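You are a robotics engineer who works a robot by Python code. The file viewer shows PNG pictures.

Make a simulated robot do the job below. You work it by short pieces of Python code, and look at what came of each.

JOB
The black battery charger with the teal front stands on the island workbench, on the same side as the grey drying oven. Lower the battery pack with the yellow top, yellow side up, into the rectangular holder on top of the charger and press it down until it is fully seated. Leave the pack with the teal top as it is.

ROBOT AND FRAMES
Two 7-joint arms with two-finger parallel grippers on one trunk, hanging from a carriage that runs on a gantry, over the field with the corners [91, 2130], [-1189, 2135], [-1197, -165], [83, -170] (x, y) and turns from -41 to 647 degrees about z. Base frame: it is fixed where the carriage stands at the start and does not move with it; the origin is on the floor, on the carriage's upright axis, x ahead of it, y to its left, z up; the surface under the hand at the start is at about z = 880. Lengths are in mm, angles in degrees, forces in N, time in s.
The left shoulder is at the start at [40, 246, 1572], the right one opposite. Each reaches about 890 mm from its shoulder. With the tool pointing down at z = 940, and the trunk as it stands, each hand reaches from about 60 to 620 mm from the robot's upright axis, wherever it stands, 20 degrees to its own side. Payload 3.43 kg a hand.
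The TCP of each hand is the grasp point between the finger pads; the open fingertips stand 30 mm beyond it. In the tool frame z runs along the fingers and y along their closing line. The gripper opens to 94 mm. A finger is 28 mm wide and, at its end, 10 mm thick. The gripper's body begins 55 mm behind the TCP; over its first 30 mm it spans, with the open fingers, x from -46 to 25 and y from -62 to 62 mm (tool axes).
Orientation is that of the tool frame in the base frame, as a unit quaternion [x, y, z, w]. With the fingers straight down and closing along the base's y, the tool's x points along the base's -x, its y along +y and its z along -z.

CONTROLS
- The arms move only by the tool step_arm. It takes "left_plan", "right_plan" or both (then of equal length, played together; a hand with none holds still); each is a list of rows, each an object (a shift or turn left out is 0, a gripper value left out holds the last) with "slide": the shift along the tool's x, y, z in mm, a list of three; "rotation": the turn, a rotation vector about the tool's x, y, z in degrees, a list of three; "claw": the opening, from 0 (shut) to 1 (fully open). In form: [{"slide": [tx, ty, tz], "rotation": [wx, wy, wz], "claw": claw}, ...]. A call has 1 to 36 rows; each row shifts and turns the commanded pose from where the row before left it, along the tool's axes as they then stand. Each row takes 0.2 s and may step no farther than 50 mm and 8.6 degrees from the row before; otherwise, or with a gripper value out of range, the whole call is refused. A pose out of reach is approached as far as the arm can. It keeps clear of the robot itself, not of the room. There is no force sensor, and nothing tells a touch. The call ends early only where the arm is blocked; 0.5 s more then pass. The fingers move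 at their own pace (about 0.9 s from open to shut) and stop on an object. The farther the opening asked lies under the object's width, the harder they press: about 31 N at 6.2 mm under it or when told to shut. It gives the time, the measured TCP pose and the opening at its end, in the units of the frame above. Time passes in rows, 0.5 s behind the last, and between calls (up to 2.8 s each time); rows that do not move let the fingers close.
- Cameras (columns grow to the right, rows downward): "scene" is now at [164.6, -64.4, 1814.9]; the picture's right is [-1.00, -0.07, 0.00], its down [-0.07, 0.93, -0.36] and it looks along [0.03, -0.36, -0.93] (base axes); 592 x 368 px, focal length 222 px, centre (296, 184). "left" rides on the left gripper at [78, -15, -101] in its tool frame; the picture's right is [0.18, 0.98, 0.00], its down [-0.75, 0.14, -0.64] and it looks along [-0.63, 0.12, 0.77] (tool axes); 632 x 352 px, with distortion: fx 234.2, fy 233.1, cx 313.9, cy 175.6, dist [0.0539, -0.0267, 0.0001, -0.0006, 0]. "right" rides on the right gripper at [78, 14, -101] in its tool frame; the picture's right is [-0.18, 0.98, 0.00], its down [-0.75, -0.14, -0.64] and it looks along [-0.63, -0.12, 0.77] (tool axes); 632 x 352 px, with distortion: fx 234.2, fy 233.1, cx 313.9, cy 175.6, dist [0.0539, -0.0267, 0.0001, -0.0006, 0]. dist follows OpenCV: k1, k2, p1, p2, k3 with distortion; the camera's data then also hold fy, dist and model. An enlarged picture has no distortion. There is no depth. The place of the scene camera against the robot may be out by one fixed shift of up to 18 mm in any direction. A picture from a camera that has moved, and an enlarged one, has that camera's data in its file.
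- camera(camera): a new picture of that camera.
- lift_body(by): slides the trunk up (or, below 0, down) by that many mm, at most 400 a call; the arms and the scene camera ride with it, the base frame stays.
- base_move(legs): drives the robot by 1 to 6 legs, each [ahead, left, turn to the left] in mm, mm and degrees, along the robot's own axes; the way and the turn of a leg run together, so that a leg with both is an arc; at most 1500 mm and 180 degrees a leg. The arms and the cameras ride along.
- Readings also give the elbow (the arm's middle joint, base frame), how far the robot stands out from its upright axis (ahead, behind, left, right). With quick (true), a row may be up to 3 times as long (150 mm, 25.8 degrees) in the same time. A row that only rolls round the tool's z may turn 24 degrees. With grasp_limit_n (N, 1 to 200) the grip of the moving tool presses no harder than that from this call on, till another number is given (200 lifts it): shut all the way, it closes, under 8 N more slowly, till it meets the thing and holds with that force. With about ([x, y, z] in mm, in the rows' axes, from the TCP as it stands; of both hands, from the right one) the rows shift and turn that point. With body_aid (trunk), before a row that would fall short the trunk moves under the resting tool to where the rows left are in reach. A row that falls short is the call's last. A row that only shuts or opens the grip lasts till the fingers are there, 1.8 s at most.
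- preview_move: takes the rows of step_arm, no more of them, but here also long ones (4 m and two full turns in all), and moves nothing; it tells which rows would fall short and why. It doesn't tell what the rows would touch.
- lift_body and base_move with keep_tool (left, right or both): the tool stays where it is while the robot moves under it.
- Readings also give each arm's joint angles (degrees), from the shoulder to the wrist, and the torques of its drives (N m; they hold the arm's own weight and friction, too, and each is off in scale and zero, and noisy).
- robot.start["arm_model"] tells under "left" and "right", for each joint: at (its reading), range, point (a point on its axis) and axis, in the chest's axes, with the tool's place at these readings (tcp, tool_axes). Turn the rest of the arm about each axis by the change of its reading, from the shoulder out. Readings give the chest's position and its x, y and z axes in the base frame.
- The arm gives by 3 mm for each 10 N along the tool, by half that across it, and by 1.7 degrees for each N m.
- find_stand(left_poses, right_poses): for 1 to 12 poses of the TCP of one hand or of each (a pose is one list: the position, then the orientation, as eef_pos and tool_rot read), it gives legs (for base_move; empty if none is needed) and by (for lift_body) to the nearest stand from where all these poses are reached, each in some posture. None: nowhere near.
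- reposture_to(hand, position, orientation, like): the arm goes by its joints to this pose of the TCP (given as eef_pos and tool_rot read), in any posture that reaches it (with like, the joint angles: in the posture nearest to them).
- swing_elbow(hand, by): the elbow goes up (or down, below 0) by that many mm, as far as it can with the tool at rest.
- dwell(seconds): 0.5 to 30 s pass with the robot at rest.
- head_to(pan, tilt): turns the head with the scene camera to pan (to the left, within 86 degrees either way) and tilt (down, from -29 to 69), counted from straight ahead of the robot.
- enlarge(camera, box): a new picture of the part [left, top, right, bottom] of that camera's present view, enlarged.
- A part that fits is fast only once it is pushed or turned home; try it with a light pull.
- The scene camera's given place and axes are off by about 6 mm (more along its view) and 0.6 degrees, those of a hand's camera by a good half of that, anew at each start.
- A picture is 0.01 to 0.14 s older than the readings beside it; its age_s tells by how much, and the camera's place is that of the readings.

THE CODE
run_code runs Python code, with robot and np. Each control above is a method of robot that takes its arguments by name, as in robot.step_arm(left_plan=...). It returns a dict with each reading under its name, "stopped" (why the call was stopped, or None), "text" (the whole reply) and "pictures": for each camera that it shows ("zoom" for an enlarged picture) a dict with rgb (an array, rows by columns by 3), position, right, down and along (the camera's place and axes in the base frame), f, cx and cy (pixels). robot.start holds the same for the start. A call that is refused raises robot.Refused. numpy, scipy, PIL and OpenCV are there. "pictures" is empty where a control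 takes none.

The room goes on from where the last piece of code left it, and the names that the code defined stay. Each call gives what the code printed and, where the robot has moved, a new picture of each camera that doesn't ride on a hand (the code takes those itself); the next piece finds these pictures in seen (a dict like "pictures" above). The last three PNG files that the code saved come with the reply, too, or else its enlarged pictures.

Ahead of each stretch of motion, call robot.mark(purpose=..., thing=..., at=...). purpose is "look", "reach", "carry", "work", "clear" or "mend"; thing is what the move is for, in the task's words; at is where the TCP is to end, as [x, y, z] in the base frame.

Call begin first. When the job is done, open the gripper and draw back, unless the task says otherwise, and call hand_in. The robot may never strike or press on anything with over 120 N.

Request:
begin()

```text
The code runs in /workdir/runs/start0.
t: 0.0
left_eef_pos: [320.3, -16.8, 1301.0]
left_tool_rot: [0.0, 1.0, -0.001, -0.001]
left_grip_width: 93.7
left_joint angles: [129.5, -5.1, -126.3, 121.1, -37.8, 16.4, -149.1]
left_joint torques: [14.41, 7.2, 5.43, -2.27, -0.11, 0.35, 0.21]
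left_elbow: [311.0, 190.1, 1772.2]
right_eef_pos: [344.6, -388.3, 1169.0]
right_tool_rot: [0.0, 1.0, 0.0, 0.0]
right_grip_width: 93.9
right_joint angles: [-58.9, 120.0, 19.5, 119.5, -45.3, -5.7, 137.5]
right_joint torques: [13.47, 6.05, 4.92, 0.44, 0.02, 0.03, -0.03]
right_elbow: [208.0, -535.1, 1638.3]
trunk travel left (down, up): [-725.0, 56.0]
robot x, y, heading: [0.1, 1.2, -0.2]
stands out: [412.0, 94.0, 311.0, 619.0]
chest position: [-0.6, -0.6, 1572.4]
chest axes: [[1.0, 0.0, 0.0], [0.0, 1.0, 0.0], [0.0, 0.0, 1.0]]
head pan, tilt: [-85.9, 68.8]
at 0 s; pictures: scene
```

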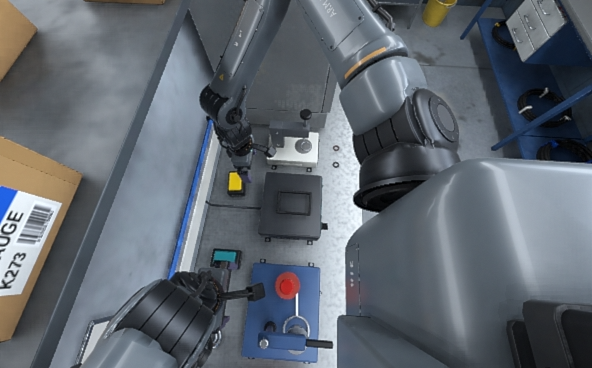

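```python
from PIL import Image
import json
print({k:(v if k not in('pictures','text') else None) for k,v in robot.start.items()})
def save(p,name,scale=1):
    im=Image.fromarray(np.asarray(p['rgb']).astype(np.uint8))
    if scale!=1: im=im.resize((im.width*scale,im.height*scale),Image.LANCZOS)
    im.save(name)
def meta(p): return {k:(np.round(v,4).tolist() if not isinstance(v,str) else v) for k,v in p.items() if k!='rgb'}
z0=robot.enlarge(camera='scene',box=[190,130,370,290])
print(z0['text'])
Z0=z0['pictures']['zoom']; print(meta(Z0), Z0['rgb'].shape); save(Z0,'z0.png')
L0=robot.camera(camera='left')['pictures']['left']; R0=robot.camera(camera='right')['pictures']['right']
save(L0,'l0.png',2); save(R0,'r0.png',2)
print(meta(L0)); print(meta(R0))
```

```text
{'stopped': None, 'text': None, 't': 0.0, 'left_eef_pos': [320.3, -16.8, 1301.0], 'left_tool_rot': [0.0, 1.0, -0.001, -0.001], 'left_grip_width': 93.7, 'left_joint angles': [129.5, -5.1, -126.3, 121.1, -37.8, 16.4, -149.1], 'left_joint torques': [14.41, 7.2, 5.43, -2.27, -0.11, 0.35, 0.21], 'left_elbow': [311.0, 190.1, 1772.2], 'right_eef_pos': [344.6, -388.3, 1169.0], 'right_tool_rot': [0.0, 1.0, 0.0, 0.0], 'right_grip_width': 93.9, 'right_joint angles': [-58.9, 120.0, 19.5, 119.5, -45.3, -5.7, 137.5], 'right_joint torques': [13.47, 6.05, 4.92, 0.44, 0.02, 0.03, -0.03], 'right_elbow': [208.0, -535.1, 1638.3], 'trunk travel left (down, up)': [-725.0, 56.0], 'robot x, y, heading': [0.1, 1.2, -0.2], 'stands out': [412.0, 94.0, 311.0, 619.0], 'chest position': [-0.6, -0.6, 1572.4], 'chest axes': [[1.0, 0.0, 0.0], [0.0, 1.0, 0.0], [0.0, 0.0, 1.0]], 'head pan, tilt': [-85.9, 68.8], 'pictures': None, 'arm_model': {'left': {'at': [129.5, -5.13, -126.33, 121.14, -37.8, 16.42, -149.12], 'range': [[-66.0, 170.0], [-23.0, 147.0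], [-147.0, 147.0], [2.0, 144.0], [-84.0, 84.0], [-115.0, 115.0], [-172.0, 172.0]], 'point': [[40.0, 173.2, 0.0], [40.0, 246.2, 0.0], [118.1, 237.1, 64.4], [310.4, 190.8, 198.9], [301.5, -5.9, -6.8], [320.4, -17.2, -81.8], [320.4, -17.2, -136.8]], 'axis': [[0.0, -1.0, 0.0], [-0.6361, 0.0, 0.7716], [-0.7685, 0.0895, -0.6335], [0.5534, 0.59, -0.588], [-0.8239, 0.4916, -0.2821], [0.5124, 0.8588, 0.0001], [0.0004, -0.0003, 1.0]], 'slides': [False, False, False, False, False, False, False], 'tcp': [320.4, -17.1, -271.8], 'tool_axes': [[-1.0, -0.001, 0.0004], [-0.001, 1.0, 0.0003], [-0.0004, 0.0003, -1.0]]}, 'right': {'at': [-58.86, 119.96, 19.47, 119.48, -45.33, -5.68, 137.52], 'range': [[-66.0, 170.0], [-23.0, 147.0], [-147.0, 147.0], [2.0, 144.0], [-84.0, 84.0], [-115.0, 115.0], [-172.0, 172.0]], 'point': [[40.0, -173.2, 0.0], [40.0, -246.2, 0.0], [83.4, -334.2, 26.3], [207.8, -534.5, 66.9], [352.2, -393.8, -134.2], [346.5, -388.6, -211.9], [346.5, -388.6, -266.9]], 'axis': [[0.0, -1.0, 0.0], [-0.5171, 0.0, 0.8559], [0.4274, -0.8664, 0.2582], [0.5268, 0.4708, 0.7077], [0.7337, -0.6723, -0.0989], [0.6756, 0.7373, -0.0001], [0.0, -0.0001, -1.0]], 'slides': [False, False, False, False, False, False, False], 'tcp': [346.5, -388.6, -401.9], 'tool_axes': [[-1.0, 0.0004, 0.0], [0.0004, 1.0, -0.0001], [0.0, -0.0001, -1.0]]}}}
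2.30 times; it has an f, cx and cy of its own
{'position': [164.6, -64.4, 1814.9], 'right': [-0.9975, -0.0707, 0.0], 'down': [-0.0659, 0.9297, -0.3624], 'along': [0.0256, -0.3614, -0.932], 'f': 511.7, 'cx': 332.8, 'cy': 124.2, 'age_s': 0.029} (368, 592, 3)
{'position': [242.4, -31.6, 1400.6], 'right': [-0.1841, 0.9829, -0.0002], 'down': [0.7534, 0.1413, 0.6421], 'along': [0.6312, 0.1181, -0.7665], 'f': 234.2, 'cx': 313.9, 'cy': 175.6, 'fy': 233.1, 'dist': [0.0539, -0.0267, 0.0001, -0.0006, 0.0], 'model': 'radial', 'age_s': 0.037}
{'position': [268.6, -372.7, 1271.1], 'right': [0.1843, 0.9828, 0.0002], 'down': [0.7529, -0.1413, 0.6427], 'along': [0.6318, -0.1183, -0.7661], 'f': 234.2, 'cx': 313.9, 'cy': 175.6, 'fy': 233.1, 'dist': [0.0539, -0.0267, 0.0001, -0.0006, 0.0], 'model': 'radial', 'age_s': 0.041}
at 0 s; pictures: z0.png, l0.png, r0.png
```

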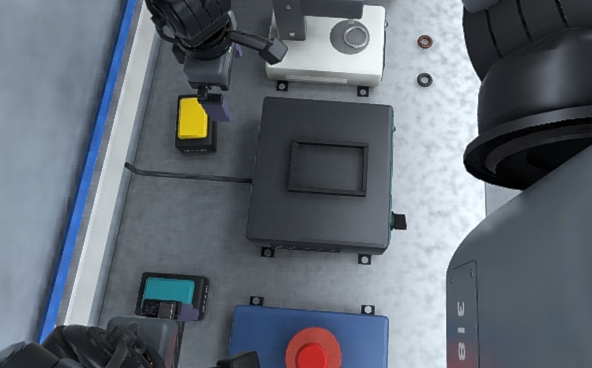

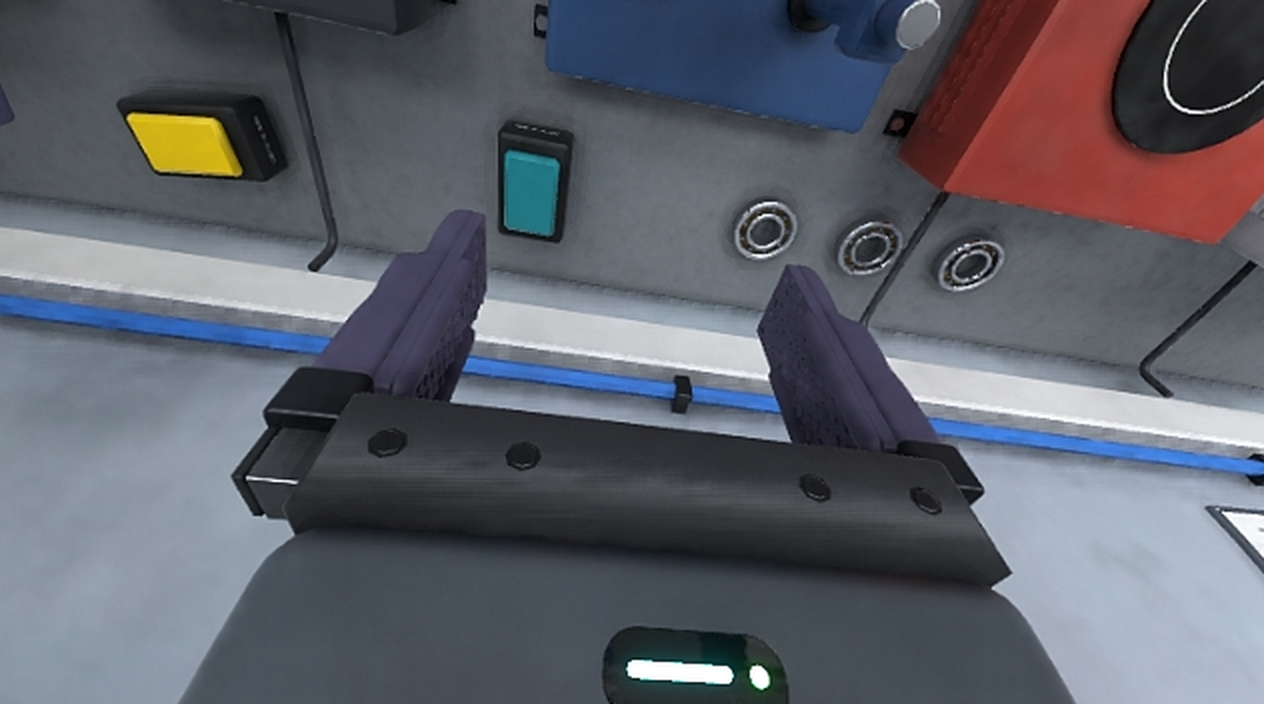

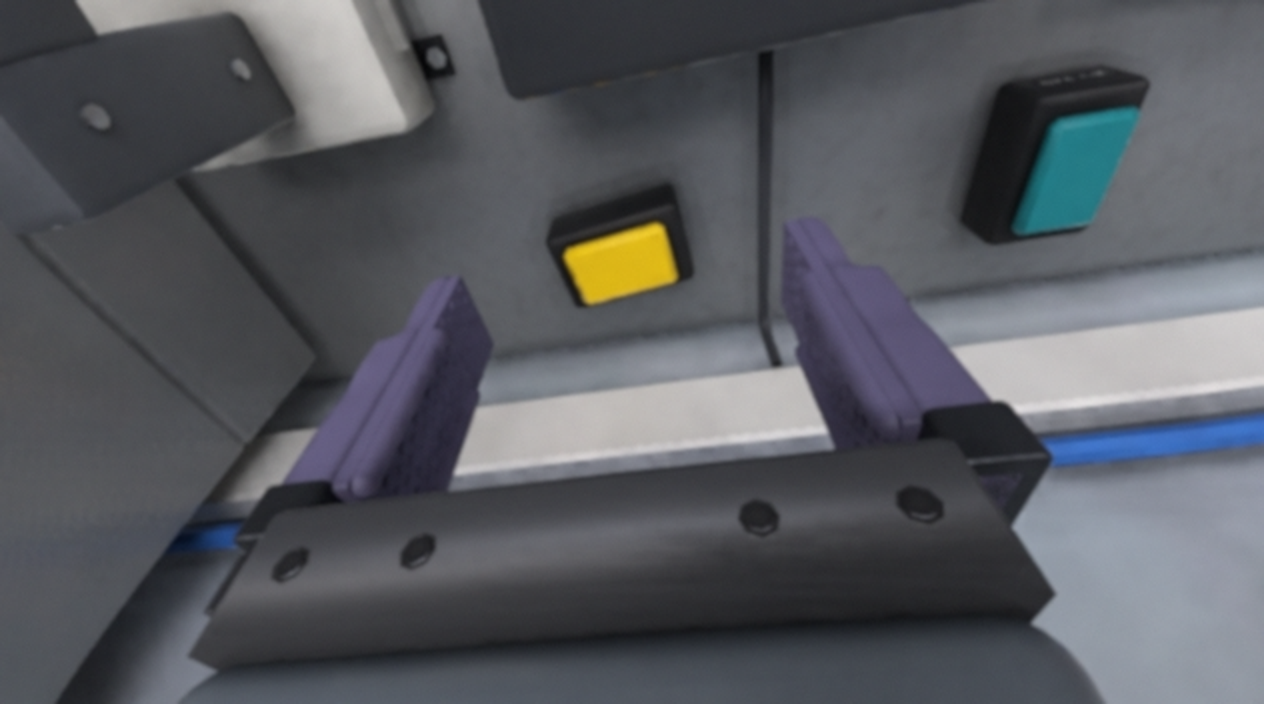

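```python
Z1=robot.enlarge(camera='scene',box=[250,170,349,232])['pictures']['zoom']; save(Z1,'z1.png',2); print(meta(Z1))
Z2=robot.enlarge(camera='scene',box=[206,162,276,206])['pictures']['zoom']; save(Z2,'z2.png',2); print(meta(Z2))
Z3=robot.enlarge(camera='right',box=[255,80,365,165])['pictures']['zoom']; save(Z3,'z3.png',2); print(meta(Z3), Z3['rgb'].shape)
```

```text
{'position': [164.6, -64.4, 1814.9], 'right': [-0.9975, -0.0707, 0.0], 'down': [-0.0659, 0.9297, -0.3624], 'along': [0.0256, -0.3614, -0.932], 'f': 1320.5, 'cx': 275.2, 'cy': 83.1, 'age_s': 0.029}
{'position': [164.6, -64.4, 1814.9], 'right': [-0.9975, -0.0707, 0.0], 'down': [-0.0659, 0.9297, -0.3624], 'along': [0.0256, -0.3614, -0.932], 'f': 1860.7, 'cx': 756.0, 'cy': 184.0, 'age_s': 0.029}
{'position': [268.6, -372.7, 1271.1], 'right': [0.1843, 0.9828, 0.0002], 'down': [0.7529, -0.1413, 0.6427], 'along': [0.6318, -0.1183, -0.7661], 'f': 971.4, 'cx': 331.9, 'cy': 395.1, 'age_s': 0.041} (351, 632, 3)
at 0 s; pictures: z1.png, z2.png, z3.png
```

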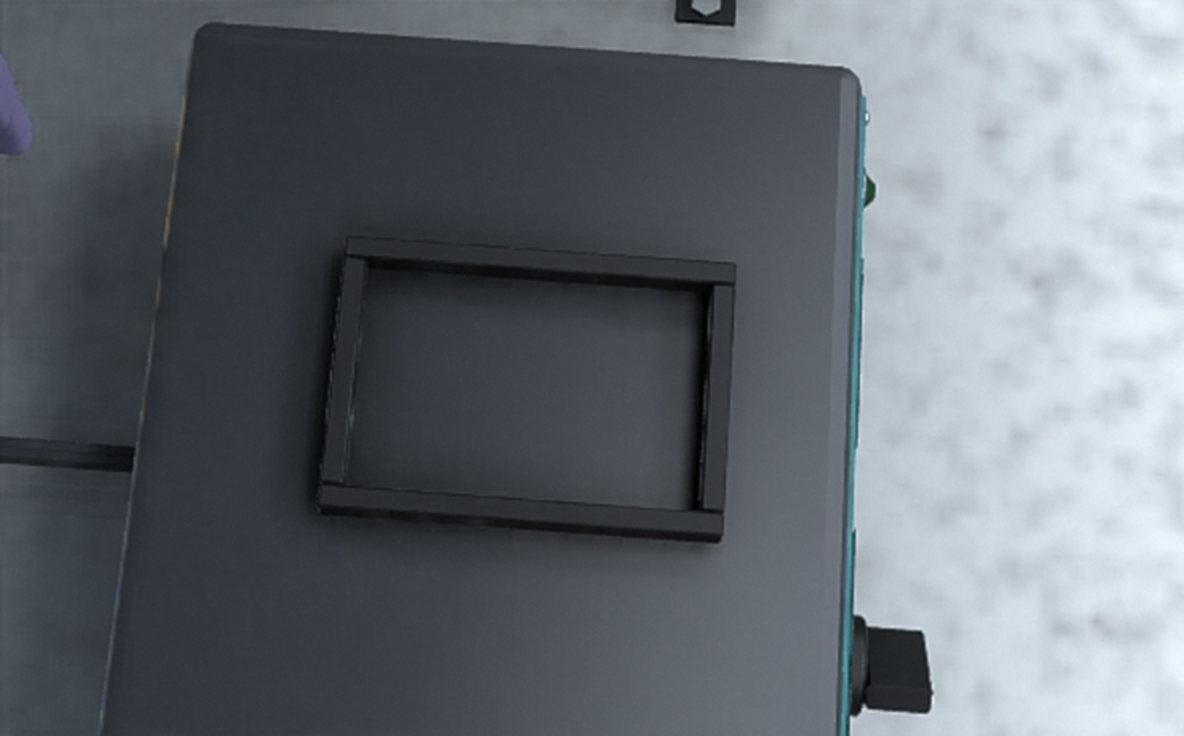

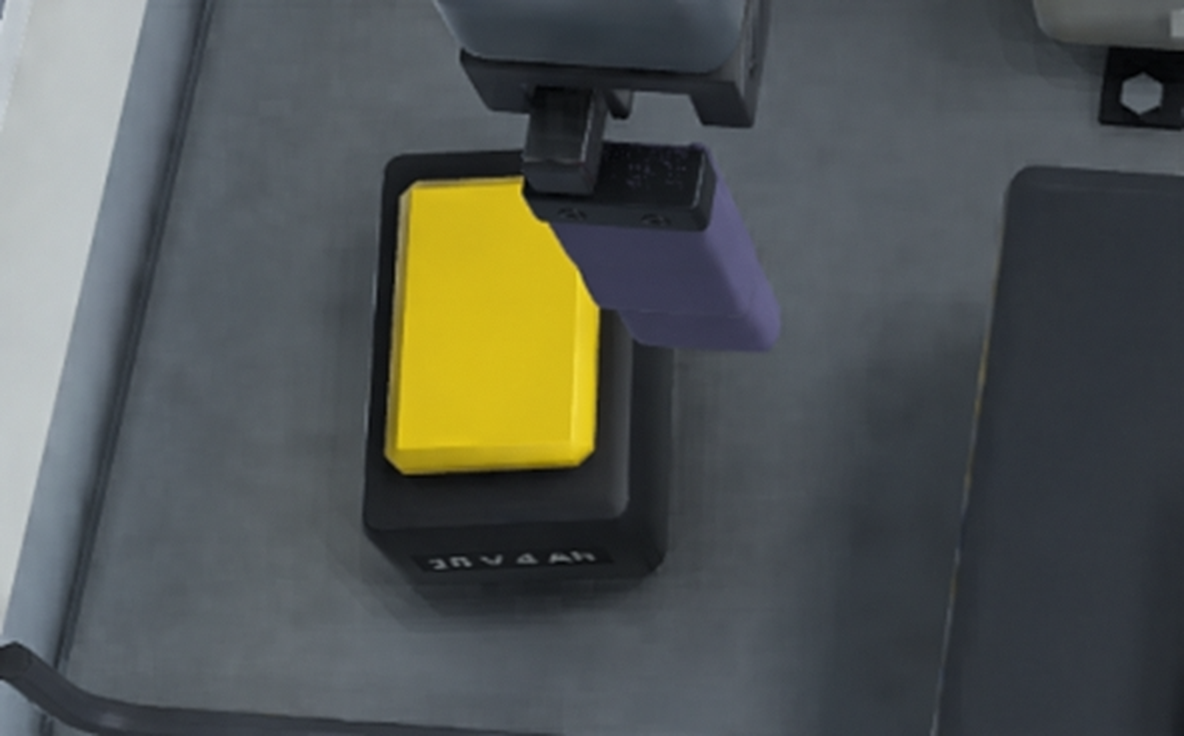

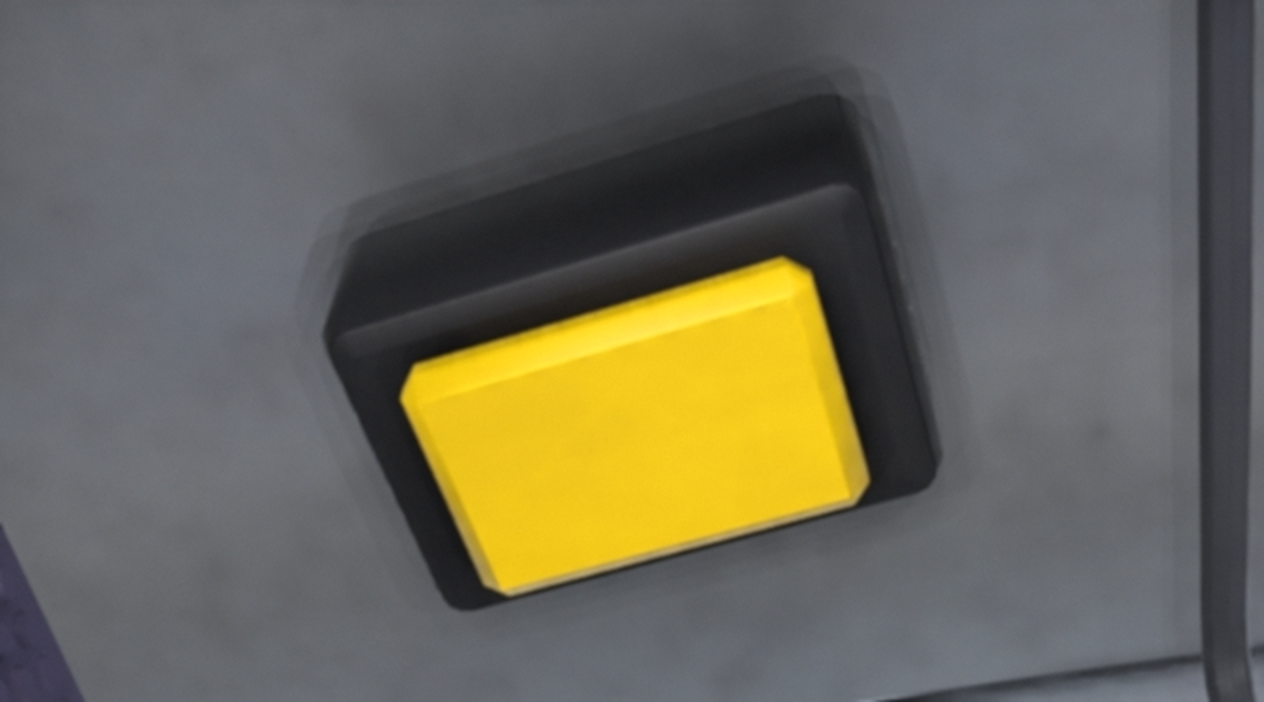

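```python
Z4=robot.enlarge(camera='left',box=[45,30,165,105])['pictures']['zoom']; save(Z4,'z4.png',2); print(meta(Z4))
Z5=robot.enlarge(camera='left',box=[0,0,300,150])['pictures']['zoom']; save(Z5,'z5.png',2); print(meta(Z5))
Z6=robot.enlarge(camera='scene',box=[190,70,380,270])['pictures']['zoom']; save(Z6,'z6.png',2); print(meta(Z6))
```

```text
{'position': [242.4, -31.6, 1400.6], 'right': [-0.1841, 0.9829, -0.0002], 'down': [0.7534, 0.1413, 0.6421], 'along': [0.6312, 0.1181, -0.7665], 'f': 1099.5, 'cx': 1276.2, 'cy': 675.3, 'age_s': 0.037}
{'position': [242.4, -31.6, 1400.6], 'right': [-0.1841, 0.9829, -0.0002], 'down': [0.7534, 0.1413, 0.6421], 'along': [0.6312, 0.1181, -0.7665], 'f': 476.7, 'cx': 659.3, 'cy': 386.7, 'age_s': 0.037}
{'position': [164.6, -64.4, 1814.9], 'right': [-0.9975, -0.0707, 0.0], 'down': [-0.0659, 0.9297, -0.3624], 'along': [0.0256, -0.3614, -0.932], 'f': 409.4, 'cx': 316.2, 'cy': 209.8, 'age_s': 0.029}
at 0 s; pictures: z4.png, z5.png, z6.png
```

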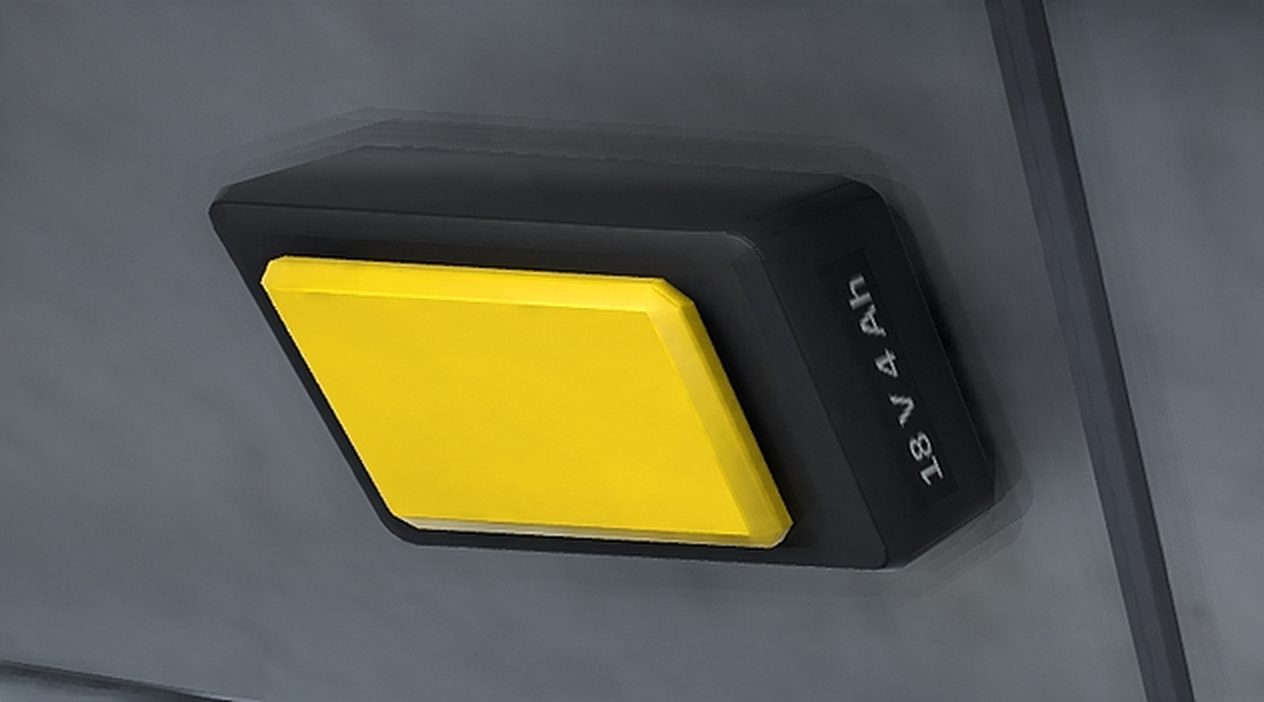

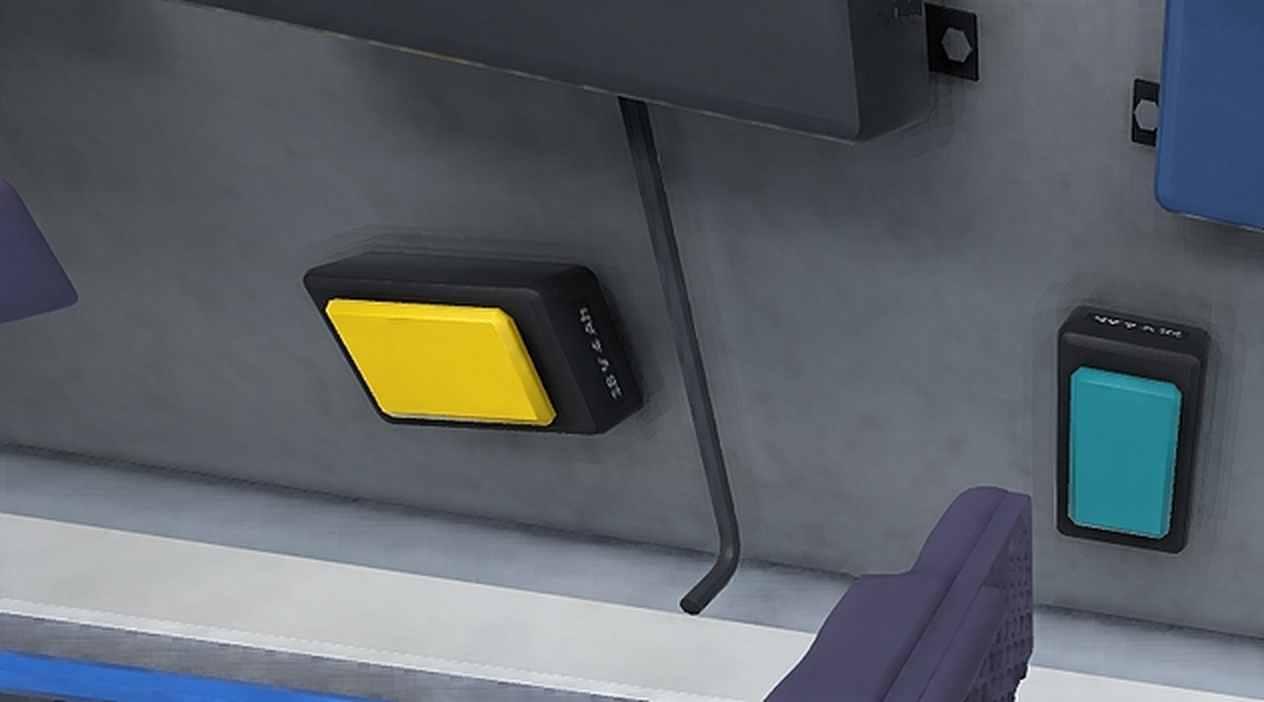

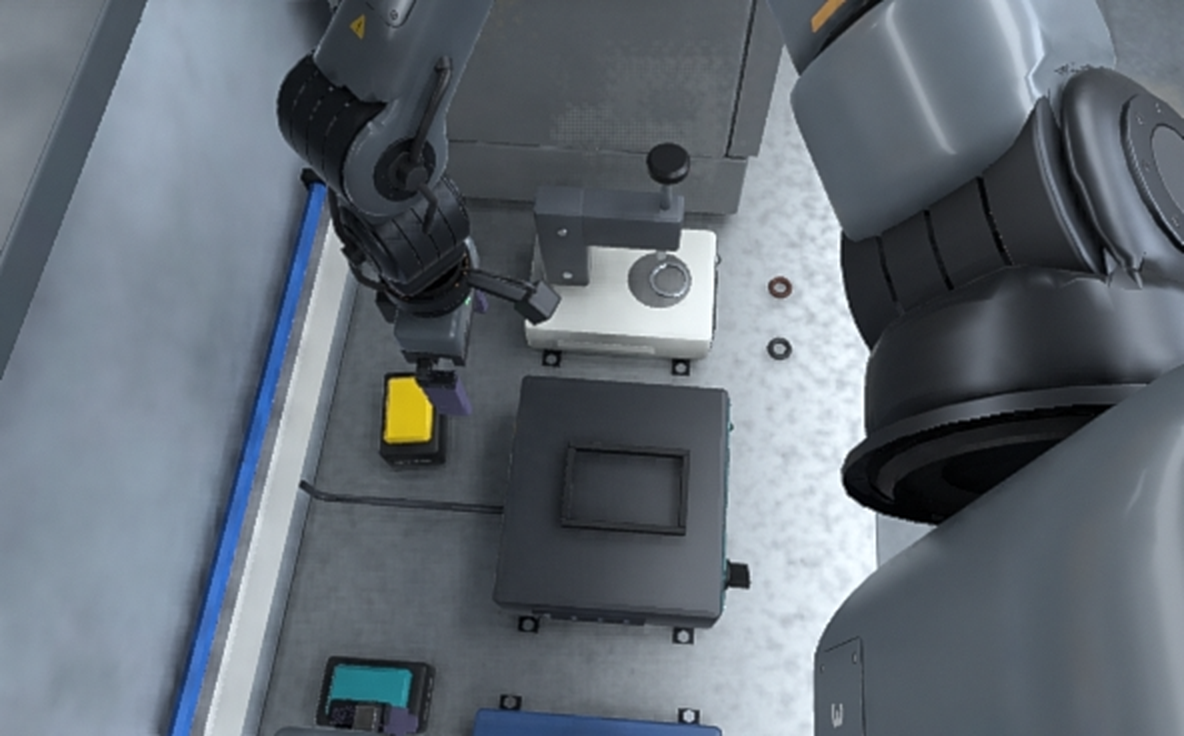

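```python
import cv2
np.set_printoptions(suppress=True,precision=2,linewidth=150)
def ray(p,u,v,s=2):
    u=u/s; v=v/s
    if 'dist' in p:
        K=np.array([[p['f'],0,p['cx']],[0,p['fy'],p['cy']],[0,0,1.]])
        x,y=cv2.undistortPoints(np.array([[[u,v]]],float),K,np.array(p['dist'],float))[0,0]
    else:
        x=(u-p['cx'])/p['f']; y=(v-p['cy'])/p['f']
    d=np.array(p['along'])+x*np.array(p['right'])+y*np.array(p['down'])
    return np.array(p['position'],float), d/np.linalg.norm(d)
def onz(p,u,v,z,s=2):
    o,d=ray(p,u,v,s); return o+d*(z-o[2])/d[2]
def tri(*rs):
    A=np.zeros((3,3));b=np.zeros(3)
    for o,d in rs:
        M=np.eye(3)-np.outer(d,d);A+=M;b+=M@o
    X=np.linalg.solve(A,b)
    return X,[round(float(np.linalg.norm(np.cross(X-o,d))),1) for o,d in rs]
def proj(p,X,s=2):
    X=np.array(X,float)-np.array(p['position']); z=X@np.array(p['along']); x=X@np.array(p['right'])/z; y=X@np.array(p['down'])/z
    if 'dist' in p:
        k=p['dist']; r2=x*x+y*y; g=1+k[0]*r2+k[1]*r2*r2
        return np.array([p['cx']+p['f']*x*g,p['cy']+p['fy']*y*g])*s
    return np.array([p['cx']+p['f']*x,p['cy']+p['f']*y])*s
l=[(282,292),(647,312),(750,535),(400,518)]
r=[(425,402),(790,297),(853,497),(503,587)]
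for a,b in zip(l,r): print(tri(ray(Z4,*a),ray(Z3,*b)))
print('with scene')
print(tri(ray(Z4,647,312),ray(Z3,790,297),ray(Z2,572,444)))
print(tri(ray(Z4,750,535),ray(Z3,853,497),ray(Z2,400,446)))
print(tri(ray(Z4,400,518),ray(Z3,503,587),ray(Z2,413,188)))
for z in (930,940,950):
    print(z,[onz(Z2,*a,z) for a in[(572,444),(400,446),(413,188)]])
print('body top')
for a,b in [((213,205),(330,340)),((745,238),(850,190)),((885,565),(935,480)),((412,540),(460,607))]: print(tri(ray(Z4,*a),ray(Z3,*b)))
print('bottom',tri(ray(Z4,368,147),ray(Z3,358,238)),tri(ray(Z4,860,183),ray(Z3,835,95)))
print('charger corner', tri(ray(Z5,857,138),ray(Z6,497,601)), tri(ray(R0,517,97),ray(Z6,524,379)))
print('screw', tri(ray(Z5,956,44),ray(Z6,528,624)), tri(ray(R0,435,57),ray(Z6,551,358)))
for z in (980,1000,1020,1040):
    print(z,[onz(Z1,*a,z)[:2] for a in[(366,259),(713,285),(702,509),(344,485)]])
```

```text
(array([ 442.74, -452.79,  931.18]), [0.1, 0.1])
(array([ 431.59, -379.38,  935.94]), [0.2, 0.2])
(array([ 474.94, -373.09,  937.55]), [0.7, 0.7])
(array([ 486.53, -447.65,  932.87]), [0.3, 0.3])
with scene
(array([ 428.09, -374.99,  937.17]), [3.3, 5.2, 8.3])
(array([ 470.46, -369.12,  939.84]), [2.4, 5.2, 7.4])
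(array([ 479.99, -440.8 ,  938.59]), [2.9, 5.9, 7.8])
930 [array([ 424.79, -370.13,  930.  ]), array([ 468.12, -366.51,  930.  ]), array([ 477.51, -437.42,  930.  ])]
940 [array([ 421.85, -366.67,  940.  ]), array([ 464.69, -363.1 ,  940.  ]), array([ 473.98, -433.21,  940.  ])]
950 [array([ 418.91, -363.22,  950.  ]), array([ 461.26, -359.69,  950.  ]), array([ 470.44, -428.99,  950.  ])]
body top
(array([ 433.13, -471.03,  917.43]), [0.0, 0.0])
(array([ 418.9 , -365.59,  922.09]), [0.5, 0.5])
(array([ 482.87, -356.1 ,  924.04]), [0.3, 0.3])
(array([ 500.05, -461.73,  916.67]), [0.6, 0.6])
bottom (array([ 430.12, -469.32,  877.56]), [0.2, 0.2]) (array([ 416.61, -365.35,  882.45]), [0.3, 0.3])
charger corner (array([ 308.63, -178.23, 1012.8 ]), [4.6, 4.6]) (array([ 328.27, -463.71,  898.26]), [2.2, 2.2])
screw (array([ 287.32, -170.64,  917.43]), [3.1, 3.1]) (array([ 309.87, -549.51,  784.33]), [3.0, 3.0])
980 [array([ 246.73, -350.55]), array([ 130.46, -349.6 ]), array([ 130.31, -273.15]), array([ 246.4 , -272.88])]
1000 [array([ 244.76, -343.7 ]), array([ 131.28, -342.76]), array([ 131.13, -268.15]), array([ 244.44, -267.88])]
1020 [array([ 242.79, -336.84]), array([ 132.09, -335.93]), array([ 131.95, -263.14]), array([ 242.48, -262.89])]
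1040 [array([ 240.83, -329.99]), array([ 132.91, -329.1 ]), array([ 132.77, -258.14]), array([ 240.52, -257.9 ])]
at 0 s; pictures: none, as the robot has not moved
```

```python
def saveg(p,name,scale=2,lo=0,hi=140,g=0.8):
    a=np.asarray(p['rgb']).astype(float); a=np.clip((a-lo)/(hi-lo),0,1)**g*255
    im=Image.fromarray(a.astype(np.uint8)); im=im.resize((im.width*scale,im.height*scale),Image.BICUBIC); im.save(name)
Z7=robot.enlarge(camera='scene',box=[270,186,320,219])['pictures']['zoom']; saveg(Z7,'z7.png'); print(meta(Z7))
print('cable end',tri(ray(Z5,690,607),ray(R0,777,365)),tri(ray(Z5,690,607),ray(Z6,303,485)))
print('cable bend',tri(ray(Z5,729,555),ray(R0,765,322)))
print('charger corners', onz(Z6,497,601,1005),onz(Z6,524,379,1005),onz(Z6,727,392,1005),onz(Z6,720,617,1005))
print('R0 corner',[onz(R0,517,97,z) for z in (990,1005,1020)])
print('L corner',[onz(Z5,857,138,z) for z in (990,1005,1020)])
print('screws L',onz(Z5,956,44,884),onz(Z6,528,624,884))
print('screws R',onz(R0,435,57,884),onz(Z6,551,358,884))
Z8=robot.enlarge(camera='right',box=[0,0,300,160])['pictures']['zoom']; save(Z8,'z8.png',2)
from scipy.spatial.transform import Rotation as Rot, Slerp
def Rdown(yaw):  # yaw: heading of the tool's x in base frame
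    a=np.radians(yaw); x=np.array([np.cos(a),np.sin(a),0]); z=np.array([0,0,-1.]); return np.c_[x,np.cross(z,x),z]
def rows_between(p,R,q,S,claw=None):
    d=dict(slide=(R.T@(np.array(q)-p)).tolist(),rotation=np.degrees(Rot.from_matrix(R.T@S).as_rotvec()).tolist())
    if claw is not None: d['claw']=claw
    return d
p0=np.array([344.6,-388.3,1169.]);Rr=Rdown(180)
for fin in (180,360):
    W=[(p0,Rdown(180)),([458,-413,1030],Rdown(277.5)),([458,-413,930],Rdown(277.5)),([450,-410,1130],Rdown(277.5)),([188,-300,1130],Rdown(fin)),([188,-300,1050],Rdown(fin))]
    rows=[rows_between(np.array(a[0],float),a[1],b[0],b[1]) for a,b in zip(W[:-1],W[1:])]
    print(robot.preview_move(right_plan=rows)['text'])
```

```text
{'position': [164.6, -64.4, 1814.9], 'right': [-0.9975, -0.0707, 0.0], 'down': [-0.0659, 0.9297, -0.3624], 'along': [0.0256, -0.3614, -0.932], 'f': 2481.0, 'cx': 307.2, 'cy': -22.3, 'age_s': 0.029}
cable end (array([ 542.96, -298.84,  979.78]), [2.5, 2.5]) (array([ 520.86, -281.75, 1005.25]), [1.2, 1.2])
cable bend (array([ 535.31, -298.55,  933.87]), [0.4, 0.4])
charger corners [ 305.37 -179.4  1005.  ] [ 307.19 -417.18 1005.  ] [  87.62 -417.41 1005.  ] [  87.53 -179.47 1005.  ]
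R0 corner [array([ 315.3 , -441.29,  990.  ]), array([ 312.81, -437.63, 1005.  ]), array([ 310.32, -433.97, 1020.  ])]
L corner [array([ 317.42, -186.98,  990.  ]), array([ 314.68, -181.3 , 1005.  ]), array([ 311.94, -175.62, 1020.  ])]
screws L [ 293.67 -181.04  884.  ] [ 288.72 -173.93  884.  ]
screws R [ 299.41 -514.68  884.  ] [ 298.07 -500.99  884.  ]
right hand would fall short: row 1, 2, 3, 4, 5 (row 1: joint 1, 2 at its end (1 is at the shoulder); short by 111.0 mm and 59.0 degrees; another posture of the arm reaches the last pose; with body_aid the robot looks for a place from which the rows are in reach)
right hand would fall short: row 1, 2, 3, 4, 5 (row 1: joint 1, 2 at its end (1 is at the shoulder); short by 111.0 mm and 59.0 degrees; another posture of the arm reaches the last pose; with body_aid the robot looks for a place from which the rows are in reach)
at 0 s; pictures: scene, z7.png, z8.png
```

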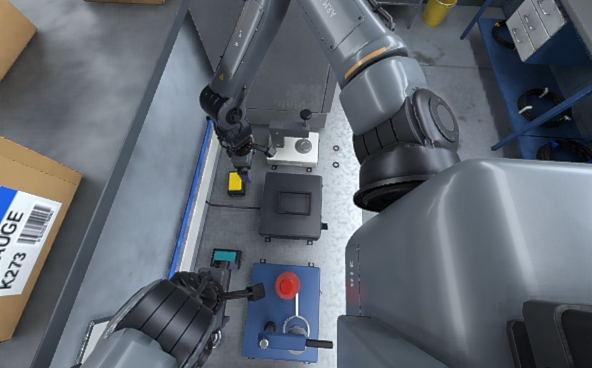

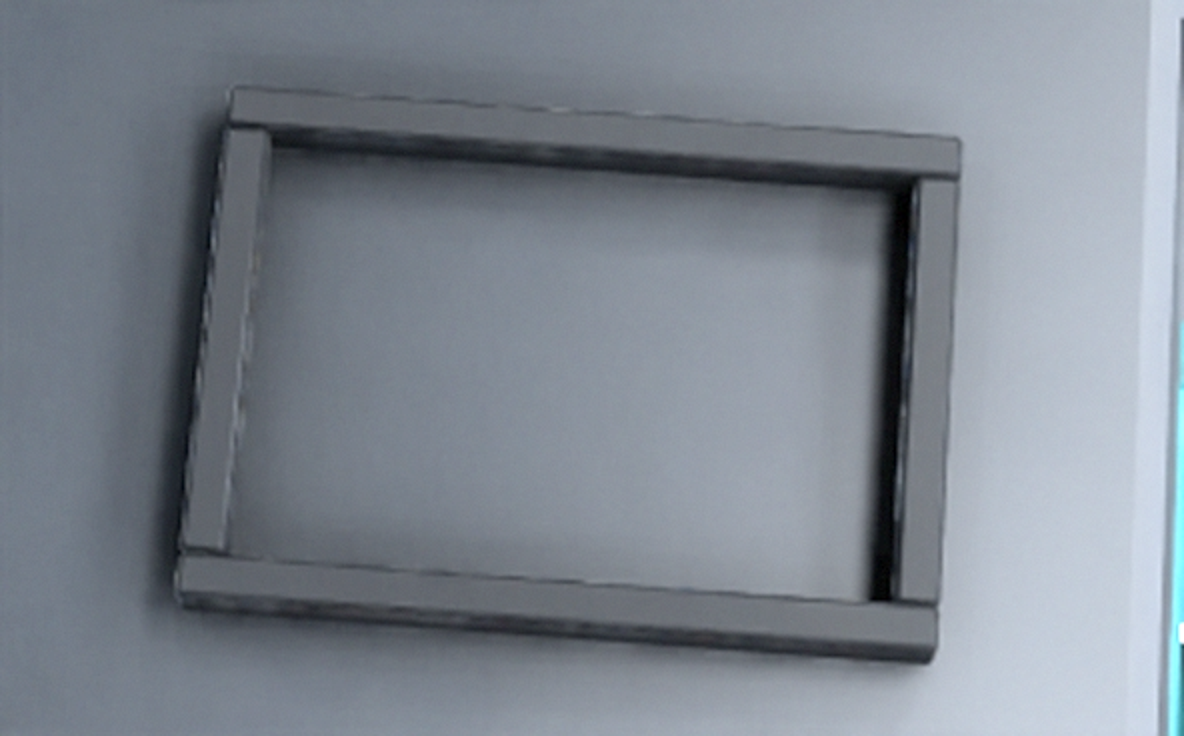

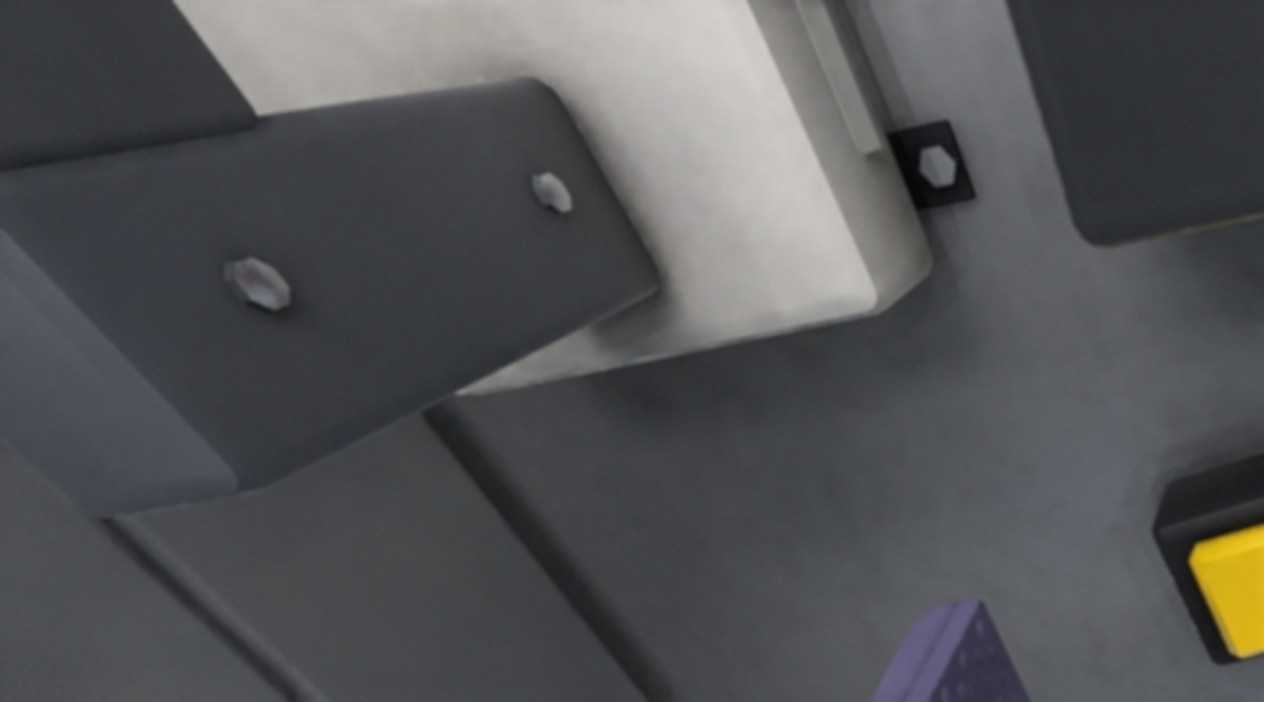

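```python
def trixz(*rs):
    A=np.zeros((2,2));b=np.zeros(2)
    for o,d in rs:
        o=o[[0,2]];d=d[[0,2]];d=d/np.linalg.norm(d)
        M=np.eye(2)-np.outer(d,d);A+=M;b+=M@o
    return np.linalg.solve(A,b)
for n,l,r,s in [('junction',(0,197),(1264,248),(283,600)),('white bottom',(0,228),(1264,308),(253,600)),('white top',(0,272),(1264,388),(222,600)),('pipe',(0,303),(1264,430),(202,600))]:
    print(n,trixz(ray(L0,*l),ray(R0,*r)),trixz(ray(R0,*r),ray(Z6,*s)),trixz(ray(L0,*l),ray(R0,*r),ray(Z6,*s)))
AM=robot.start['arm_model']
def fk(q,hand='right',allpts=False):
    m=AM[hand]; R=np.eye(3); t=np.zeros(3); pts=[]
    for i in range(7):
        a=np.array(m['axis'][i]); a=a/np.linalg.norm(a); c=np.array(m['point'][i])
        pts.append(R@c+t)
        Ri=Rot.from_rotvec(a*np.radians(q[i]-m['at'][i])).as_matrix()
        t=t+R@(c-Ri@c); R=R@Ri
    p=R@np.array(m['tcp'])+t; T=R@np.array(m['tool_axes']).T
    return (p,T,pts) if allpts else (p,T)
from scipy.optimize import least_squares
def ik(p,R,q0,chest,hand='right',w=0.02,margin=3):
    rg=np.array(AM[hand]['range']); q0=np.clip(q0,rg[:,0]+margin+.1,rg[:,1]-margin-.1)
    def f(q):
        a,T=fk(q,hand); return np.r_[a+chest-p,np.degrees(Rot.from_matrix(T.T@R).as_rotvec())*5,w*(q-q0)]
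    s=least_squares(f,q0,bounds=(rg[:,0]+margin,rg[:,1]-margin)); return s.x,np.linalg.norm(s.fun[:6])
chest=np.array([-0.6,-0.6,1572.4]); q0=np.array(AM['right']['at'])
rng=np.random.default_rng(0)
for P,Y in [([458,-413,930],277.5),([458,-413,930],97.5),([190,-310,1060],180),([190,-310,1060],0)]:
    print(P,Y)
    q,e=ik(np.array(P),Rdown(Y),q0,chest); print('  near',q,round(e,1),fk(q,allpts=True)[2][3]+chest)
    rg=np.array(AM['right']['range'])
    for k in range(8):
        q,e=ik(np.array(P),Rdown(Y),rng.uniform(rg[:,0],rg[:,1]),chest)
        if e<1: print('  ',q,round(e,1),fk(q,allpts=True)[2][3]+chest)
print(robot.find_stand(right_poses=[list(P)+Rot.from_matrix(Rdown(Y)).as_quat().tolist() for P,Y in [([458,-413,930],277.5),([190,-310,1060],180)]])['text'])
```

```text
junction [579.68 876.33] [557.63 904.31] [557.44 906.81]
white bottom [ 527.62 1007.6 ] [555.44 979.3 ] [554.61 977.02]
white top [ 511.93 1085.7 ] [ 546.01 1059.74] [ 544.16 1057.11]
pipe [ 530.81 1099.75] [ 549.48 1087.55] [ 548.63 1085.89]
[458, -413, 930] 277.5
  near [-63.   133.74  -0.17 106.12 -11.51   0.52  38.65] 206.5 [ 262.23 -491.64 1650.81]
   [  23.8    -4.22   35.69   52.96   42.24  -64.44 -169.  ] 0.0 [ 199.51 -240.1  1272.28]
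   [ 68.58   2.65 144.    55.35  34.41   7.03  99.83] 0.0 [ 344.35 -280.92 1425.44]
   [ 68.58   2.65 144.    55.36  34.41   7.02  99.83] 0.0 [ 344.36 -280.91 1425.45]
   [ 35.59  38.18 -58.29  47.37 -55.46 -22.82 -17.51] 0.0 [ 217.31 -435.25 1351.98]
[458, -413, 930] 97.5
  near [ 20.15  27.71 -12.61  48.4  -53.43 -51.4  132.22] 0.0 [ 172.48 -398.23 1298.35]
   [ 27.9   -5.91  42.86  50.61  48.5  -59.07   0.57] 0.0 [ 218.36 -233.11 1283.37]
   [ 54.43  -6.65 104.36  48.64  52.96 -14.91 -49.1 ] 0.0 [ 311.43 -237.78 1368.26]
   [ 23.54  31.21 -23.6   47.19 -55.83 -44.01 140.93] 0.0 [ 183.98 -411.56 1312.21]
[190, -310, 1060] 180
  near [-19.3   59.33 -23.27 125.45 -69.55 -48.97 117.23] 0.0 [   5.87 -531.85 1389.73]
   [-37.53  -2.62   2.48 127.07  46.82 -89.22 -50.38] 0.0 [-142.02 -232.62 1284.94]
   [  79.4    62.85 -144.    127.71  -34.25  -37.71  136.97] 0.0 [ 202.74 -539.86 1515.94]
   [-26.68  46.45  -7.81 124.4  -81.   -54.01 111.96] 0.0 [ -39.12 -489.36 1347.13]
[190, -310, 1060] 0
  near [-38.13 -14.93  18.27 128.41  -1.7  -87.88 158.27] 0.0 [-140.92 -169.   1294.59]
   [-38.89 -11.33  12.94 128.29  13.89 -87.99 148.99] 0.0 [-146.28 -187.12 1293.64]
   [-18.43  60.15 -24.66 125.51 -68.79 -48.65 -62.37] 0.0 [   9.47 -534.12 1392.67]
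   [  6.81  70.89 -57.71 126.44 -56.78 -44.03 -55.94] 0.0 [  72.06 -558.22 1439.36]
   [-38.82 -12.03  13.92 128.34  11.02 -87.94 150.67] 0.0 [-145.62 -183.52 1293.99]
   [-17.86  60.64 -25.53 125.55 -68.35 -48.46 -62.11] 0.0 [  11.68 -535.43 1394.43]
   [ 37.72  72.85 -93.47 126.96 -48.94 -41.48 -51.51] 0.0 [ 117.22 -561.29 1468.52]
legs: []
by: -100.0
at 0 s; pictures: scene
```

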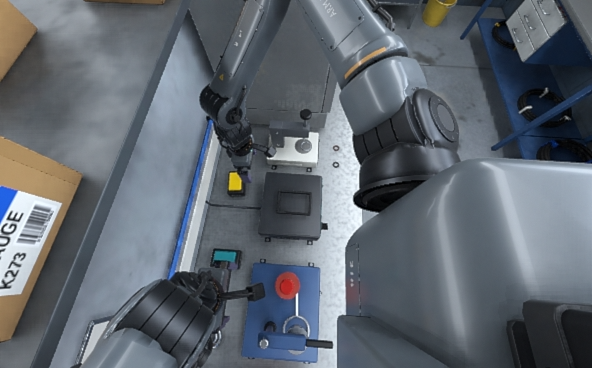

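```python
print('--- trunk lower, same posture')
for dz in (0,-100,-150,-200,-250,-300):
    ch=chest+[0,0,dz]
    for P,Y in [([458,-413,1169],277.5),([458,-413,930],277.5),([190,-310,1130],180),([190,-310,1060],180)]:
        q,e=ik(np.array(P),Rdown(Y),q0,ch); print(dz,P,q.round(0),round(e,1),(fk(q,allpts=True)[2][3]+ch).round(0))
print('--- joint line')
for P,Y,like in [([458,-413,1030],277.5,[35,45,-58,70,-55,-23,-17]),([400,-400,1120],277.5,[35,60,-58,90,-55,-23,-17]),([400,-400,1120],277.5,[70,60,-110,90,-30,-23,60])]:
    q1,e=ik(np.array(P),Rdown(Y),np.array(like,float),chest); print(P,q1,e)
    for s in np.linspace(0,1,9):
        a,T,pts=fk(q0+(q1-q0)*s,allpts=True); print('   ',(a+chest).round(0),T[:,2],'elbow',(pts[3]+chest).round(0))
```

```text
--- trunk lower, same posture
0 [458, -413, 1169] [-62. 144.   8.  99. -24.  14.  47.] 0.0 [ 298. -442. 1677.]
0 [458, -413, 930] [-63. 134.  -0. 106. -12.   1.  39.] 206.5 [ 262. -492. 1651.]
0 [190, -310, 1130] [-63. 127.   1. 141. -24. -30. 143.] 23.4 [ 235. -518. 1637.]
0 [190, -310, 1060] [-19.  59. -23. 125. -70. -49. 117.] 0.0 [   6. -532. 1390.]
-100 [458, -413, 1169] [-45. 142.   7. 106. -34.  21.  45.] 0.0 [ 251. -454. 1640.]
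-100 [458, -413, 930] [-63. 143.  -0. 104. -11.   5.  47.] 114.5 [ 295. -450. 1568.]
-100 [190, -310, 1130] [-63. 105.  31. 141. -63. -15. 148.] 57.1 [ 144. -570. 1496.]
-100 [190, -310, 1060] [-63. 132.   3. 141. -26. -27. 150.] 16.7 [ 256. -498. 1548.]
-150 [458, -413, 1169] [-37. 141.   7. 108. -39.  25.  44.] 0.0 [ 226. -455. 1616.]
-150 [458, -413, 930] [-63. 144.   2. 102. -14.   8.  48.] 69.1 [ 298. -445. 1519.]
-150 [190, -310, 1130] [-63. 100.  46. 141. -77.  -2. 148.] 79.5 [ 123. -576. 1441.]
-150 [190, -310, 1060] [-63. 109.  24. 141. -57. -19. 148.] 46.2 [ 160. -563. 1452.]
-200 [458, -413, 1169] [-30. 142.   7. 109. -43.  31.  43.] 0.0 [ 203. -451. 1590.]
-200 [458, -413, 930] [-63. 144.   5. 100. -19.  11.  48.] 25.7 [ 299. -444. 1470.]
-200 [190, -310, 1130] [-43. 103.  39. 141. -81.  12. 149.] 94.6 [ 121. -573. 1424.]
-200 [190, -310, 1060] [-63. 102.  40. 141. -72.  -7. 148.] 71.4 [ 129. -575. 1391.]
-250 [458, -413, 1169] [-24. 144.   7. 108. -46.  36.  41.] 0.0 [ 182. -443. 1561.]
-250 [458, -413, 930] [-60. 144.   8. 100. -25.  15.  47.] 0.0 [ 294. -443. 1435.]
-250 [190, -310, 1130] [-19. 109.  26. 141. -81.  27. 149.] 101.0 [ 106. -562. 1430.]
-250 [190, -310, 1060] [-57. 101.  48. 141. -81.   6. 149.] 89.4 [ 123. -575. 1351.]
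-300 [458, -413, 1169] [-20. 144.  10. 105. -54.  42.  37.] 0.0 [ 165. -442. 1522.]
-300 [458, -413, 930] [-51. 142.   7. 104. -30.  18.  46.] 0.0 [ 270. -451. 1418.]
-300 [190, -310, 1130] [ -2. 116.  22. 141. -81.  41. 149.] 96.9 [  75. -545. 1432.]
-300 [190, -310, 1060] [-27. 106.  30. 141. -81.  21. 149.] 99.6 [ 114. -568. 1358.]
--- joint line
[458, -413, 1030] [ 37.68  49.65 -55.72  70.28 -69.37 -25.5   -1.63] 0.0029982906525165835
    [ 346. -389. 1170.] [ 0. -0. -1.] elbow [ 207. -535. 1639.]
    [ 363. -483. 1185.] [ 0.08 -0.1  -0.99] elbow [ 153. -561. 1637.]
    [ 356. -553. 1184.] [ 0.11 -0.16 -0.98] elbow [ 107. -578. 1615.]
    [ 341. -592. 1163.] [ 0.1  -0.17 -0.98] elbow [  74. -585. 1576.]
    [ 332. -598. 1125.] [ 0.08 -0.14 -0.99] elbow [  61. -583. 1527.]
    [ 339. -574. 1083.] [ 0.05 -0.08 -1.  ] elbow [  70. -572. 1477.]
    [ 364. -529. 1048.] [ 0.03 -0.03 -1.  ] elbow [  98. -552. 1434.]
    [ 406. -472. 1028.] [ 0.01  0.01 -1.  ] elbow [ 144. -524. 1404.]
    [ 458. -413. 1030.] [ 0.  0. -1.] elbow [ 199. -488. 1394.]
[400, -400, 1120] [ 38.68  64.05 -56.85  98.38 -77.95 -21.95  18.14] 0.0066179001551838175
    [ 346. -389. 1170.] [ 0. -0. -1.] elbow [ 207. -535. 1639.]
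    [ 349. -462. 1188.] [ 0.05 -0.09 -0.99] elbow [ 160. -557. 1644.]
    [ 339. -512. 1194.] [ 0.06 -0.13 -0.99] elbow [ 118. -572. 1632.]
    [ 325. -537. 1186.] [ 0.05 -0.14 -0.99] elbow [  86. -582. 1605.]
    [ 317. -538. 1167.] [ 0.04 -0.11 -0.99] elbow [  69. -586. 1569.]
    [ 321. -519. 1145.] [ 0.02 -0.06 -1.  ] elbow [  69. -583. 1529.]
    [ 338. -485. 1126.] [ 0.01 -0.02 -1.  ] elbow [  85. -574. 1492.]
    [ 365. -443. 1117.] [-0.    0.01 -1.  ] elbow [ 117. -560. 1464.]
    [ 400. -400. 1120.] [ 0.  0. -1.] elbow [ 160. -540. 1449.]
[400, -400, 1120] [  82.22   65.2  -115.14  101.69  -58.89   -9.41   27.11] 0.004680948984409374
    [ 346. -389. 1170.] [ 0. -0. -1.] elbow [ 207. -535. 1639.]
    [ 337. -473. 1189.] [ 0.04 -0.08 -1.  ] elbow [ 151. -558. 1653.]
    [ 314. -518. 1187.] [ 0.05 -0.08 -1.  ] elbow [ 102. -574. 1640.]
    [ 296. -526. 1166.] [ 0.04 -0.03 -1.  ] elbow [  70. -584. 1609.]
    [ 292. -503. 1137.] [ 0.04  0.05 -1.  ] elbow [  62. -586. 1569.]
    [ 305. -463. 1111.] [ 0.02  0.12 -0.99] elbow [  77. -583. 1532.]
    [ 330. -422. 1099.] [ 0.    0.15 -0.99] elbow [ 112. -573. 1510.]
    [ 362. -397. 1101.] [-0.01  0.11 -0.99] elbow [ 158. -560. 1511.]
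    [ 400. -400. 1120.] [ 0. -0. -1.] elbow [ 204. -542. 1536.]
at 0 s; pictures: none, as the robot has not moved
```

```python
Z9=robot.enlarge(camera='scene',box=[200,250,380,368])['pictures']['zoom']; save(Z9,'z9.png',2)
Z10=robot.enlarge(camera='scene',box=[170,0,400,170])['pictures']['zoom']; save(Z10,'z10.png',2)
```

```text
at 0 s; pictures: z9.png, z10.png
```

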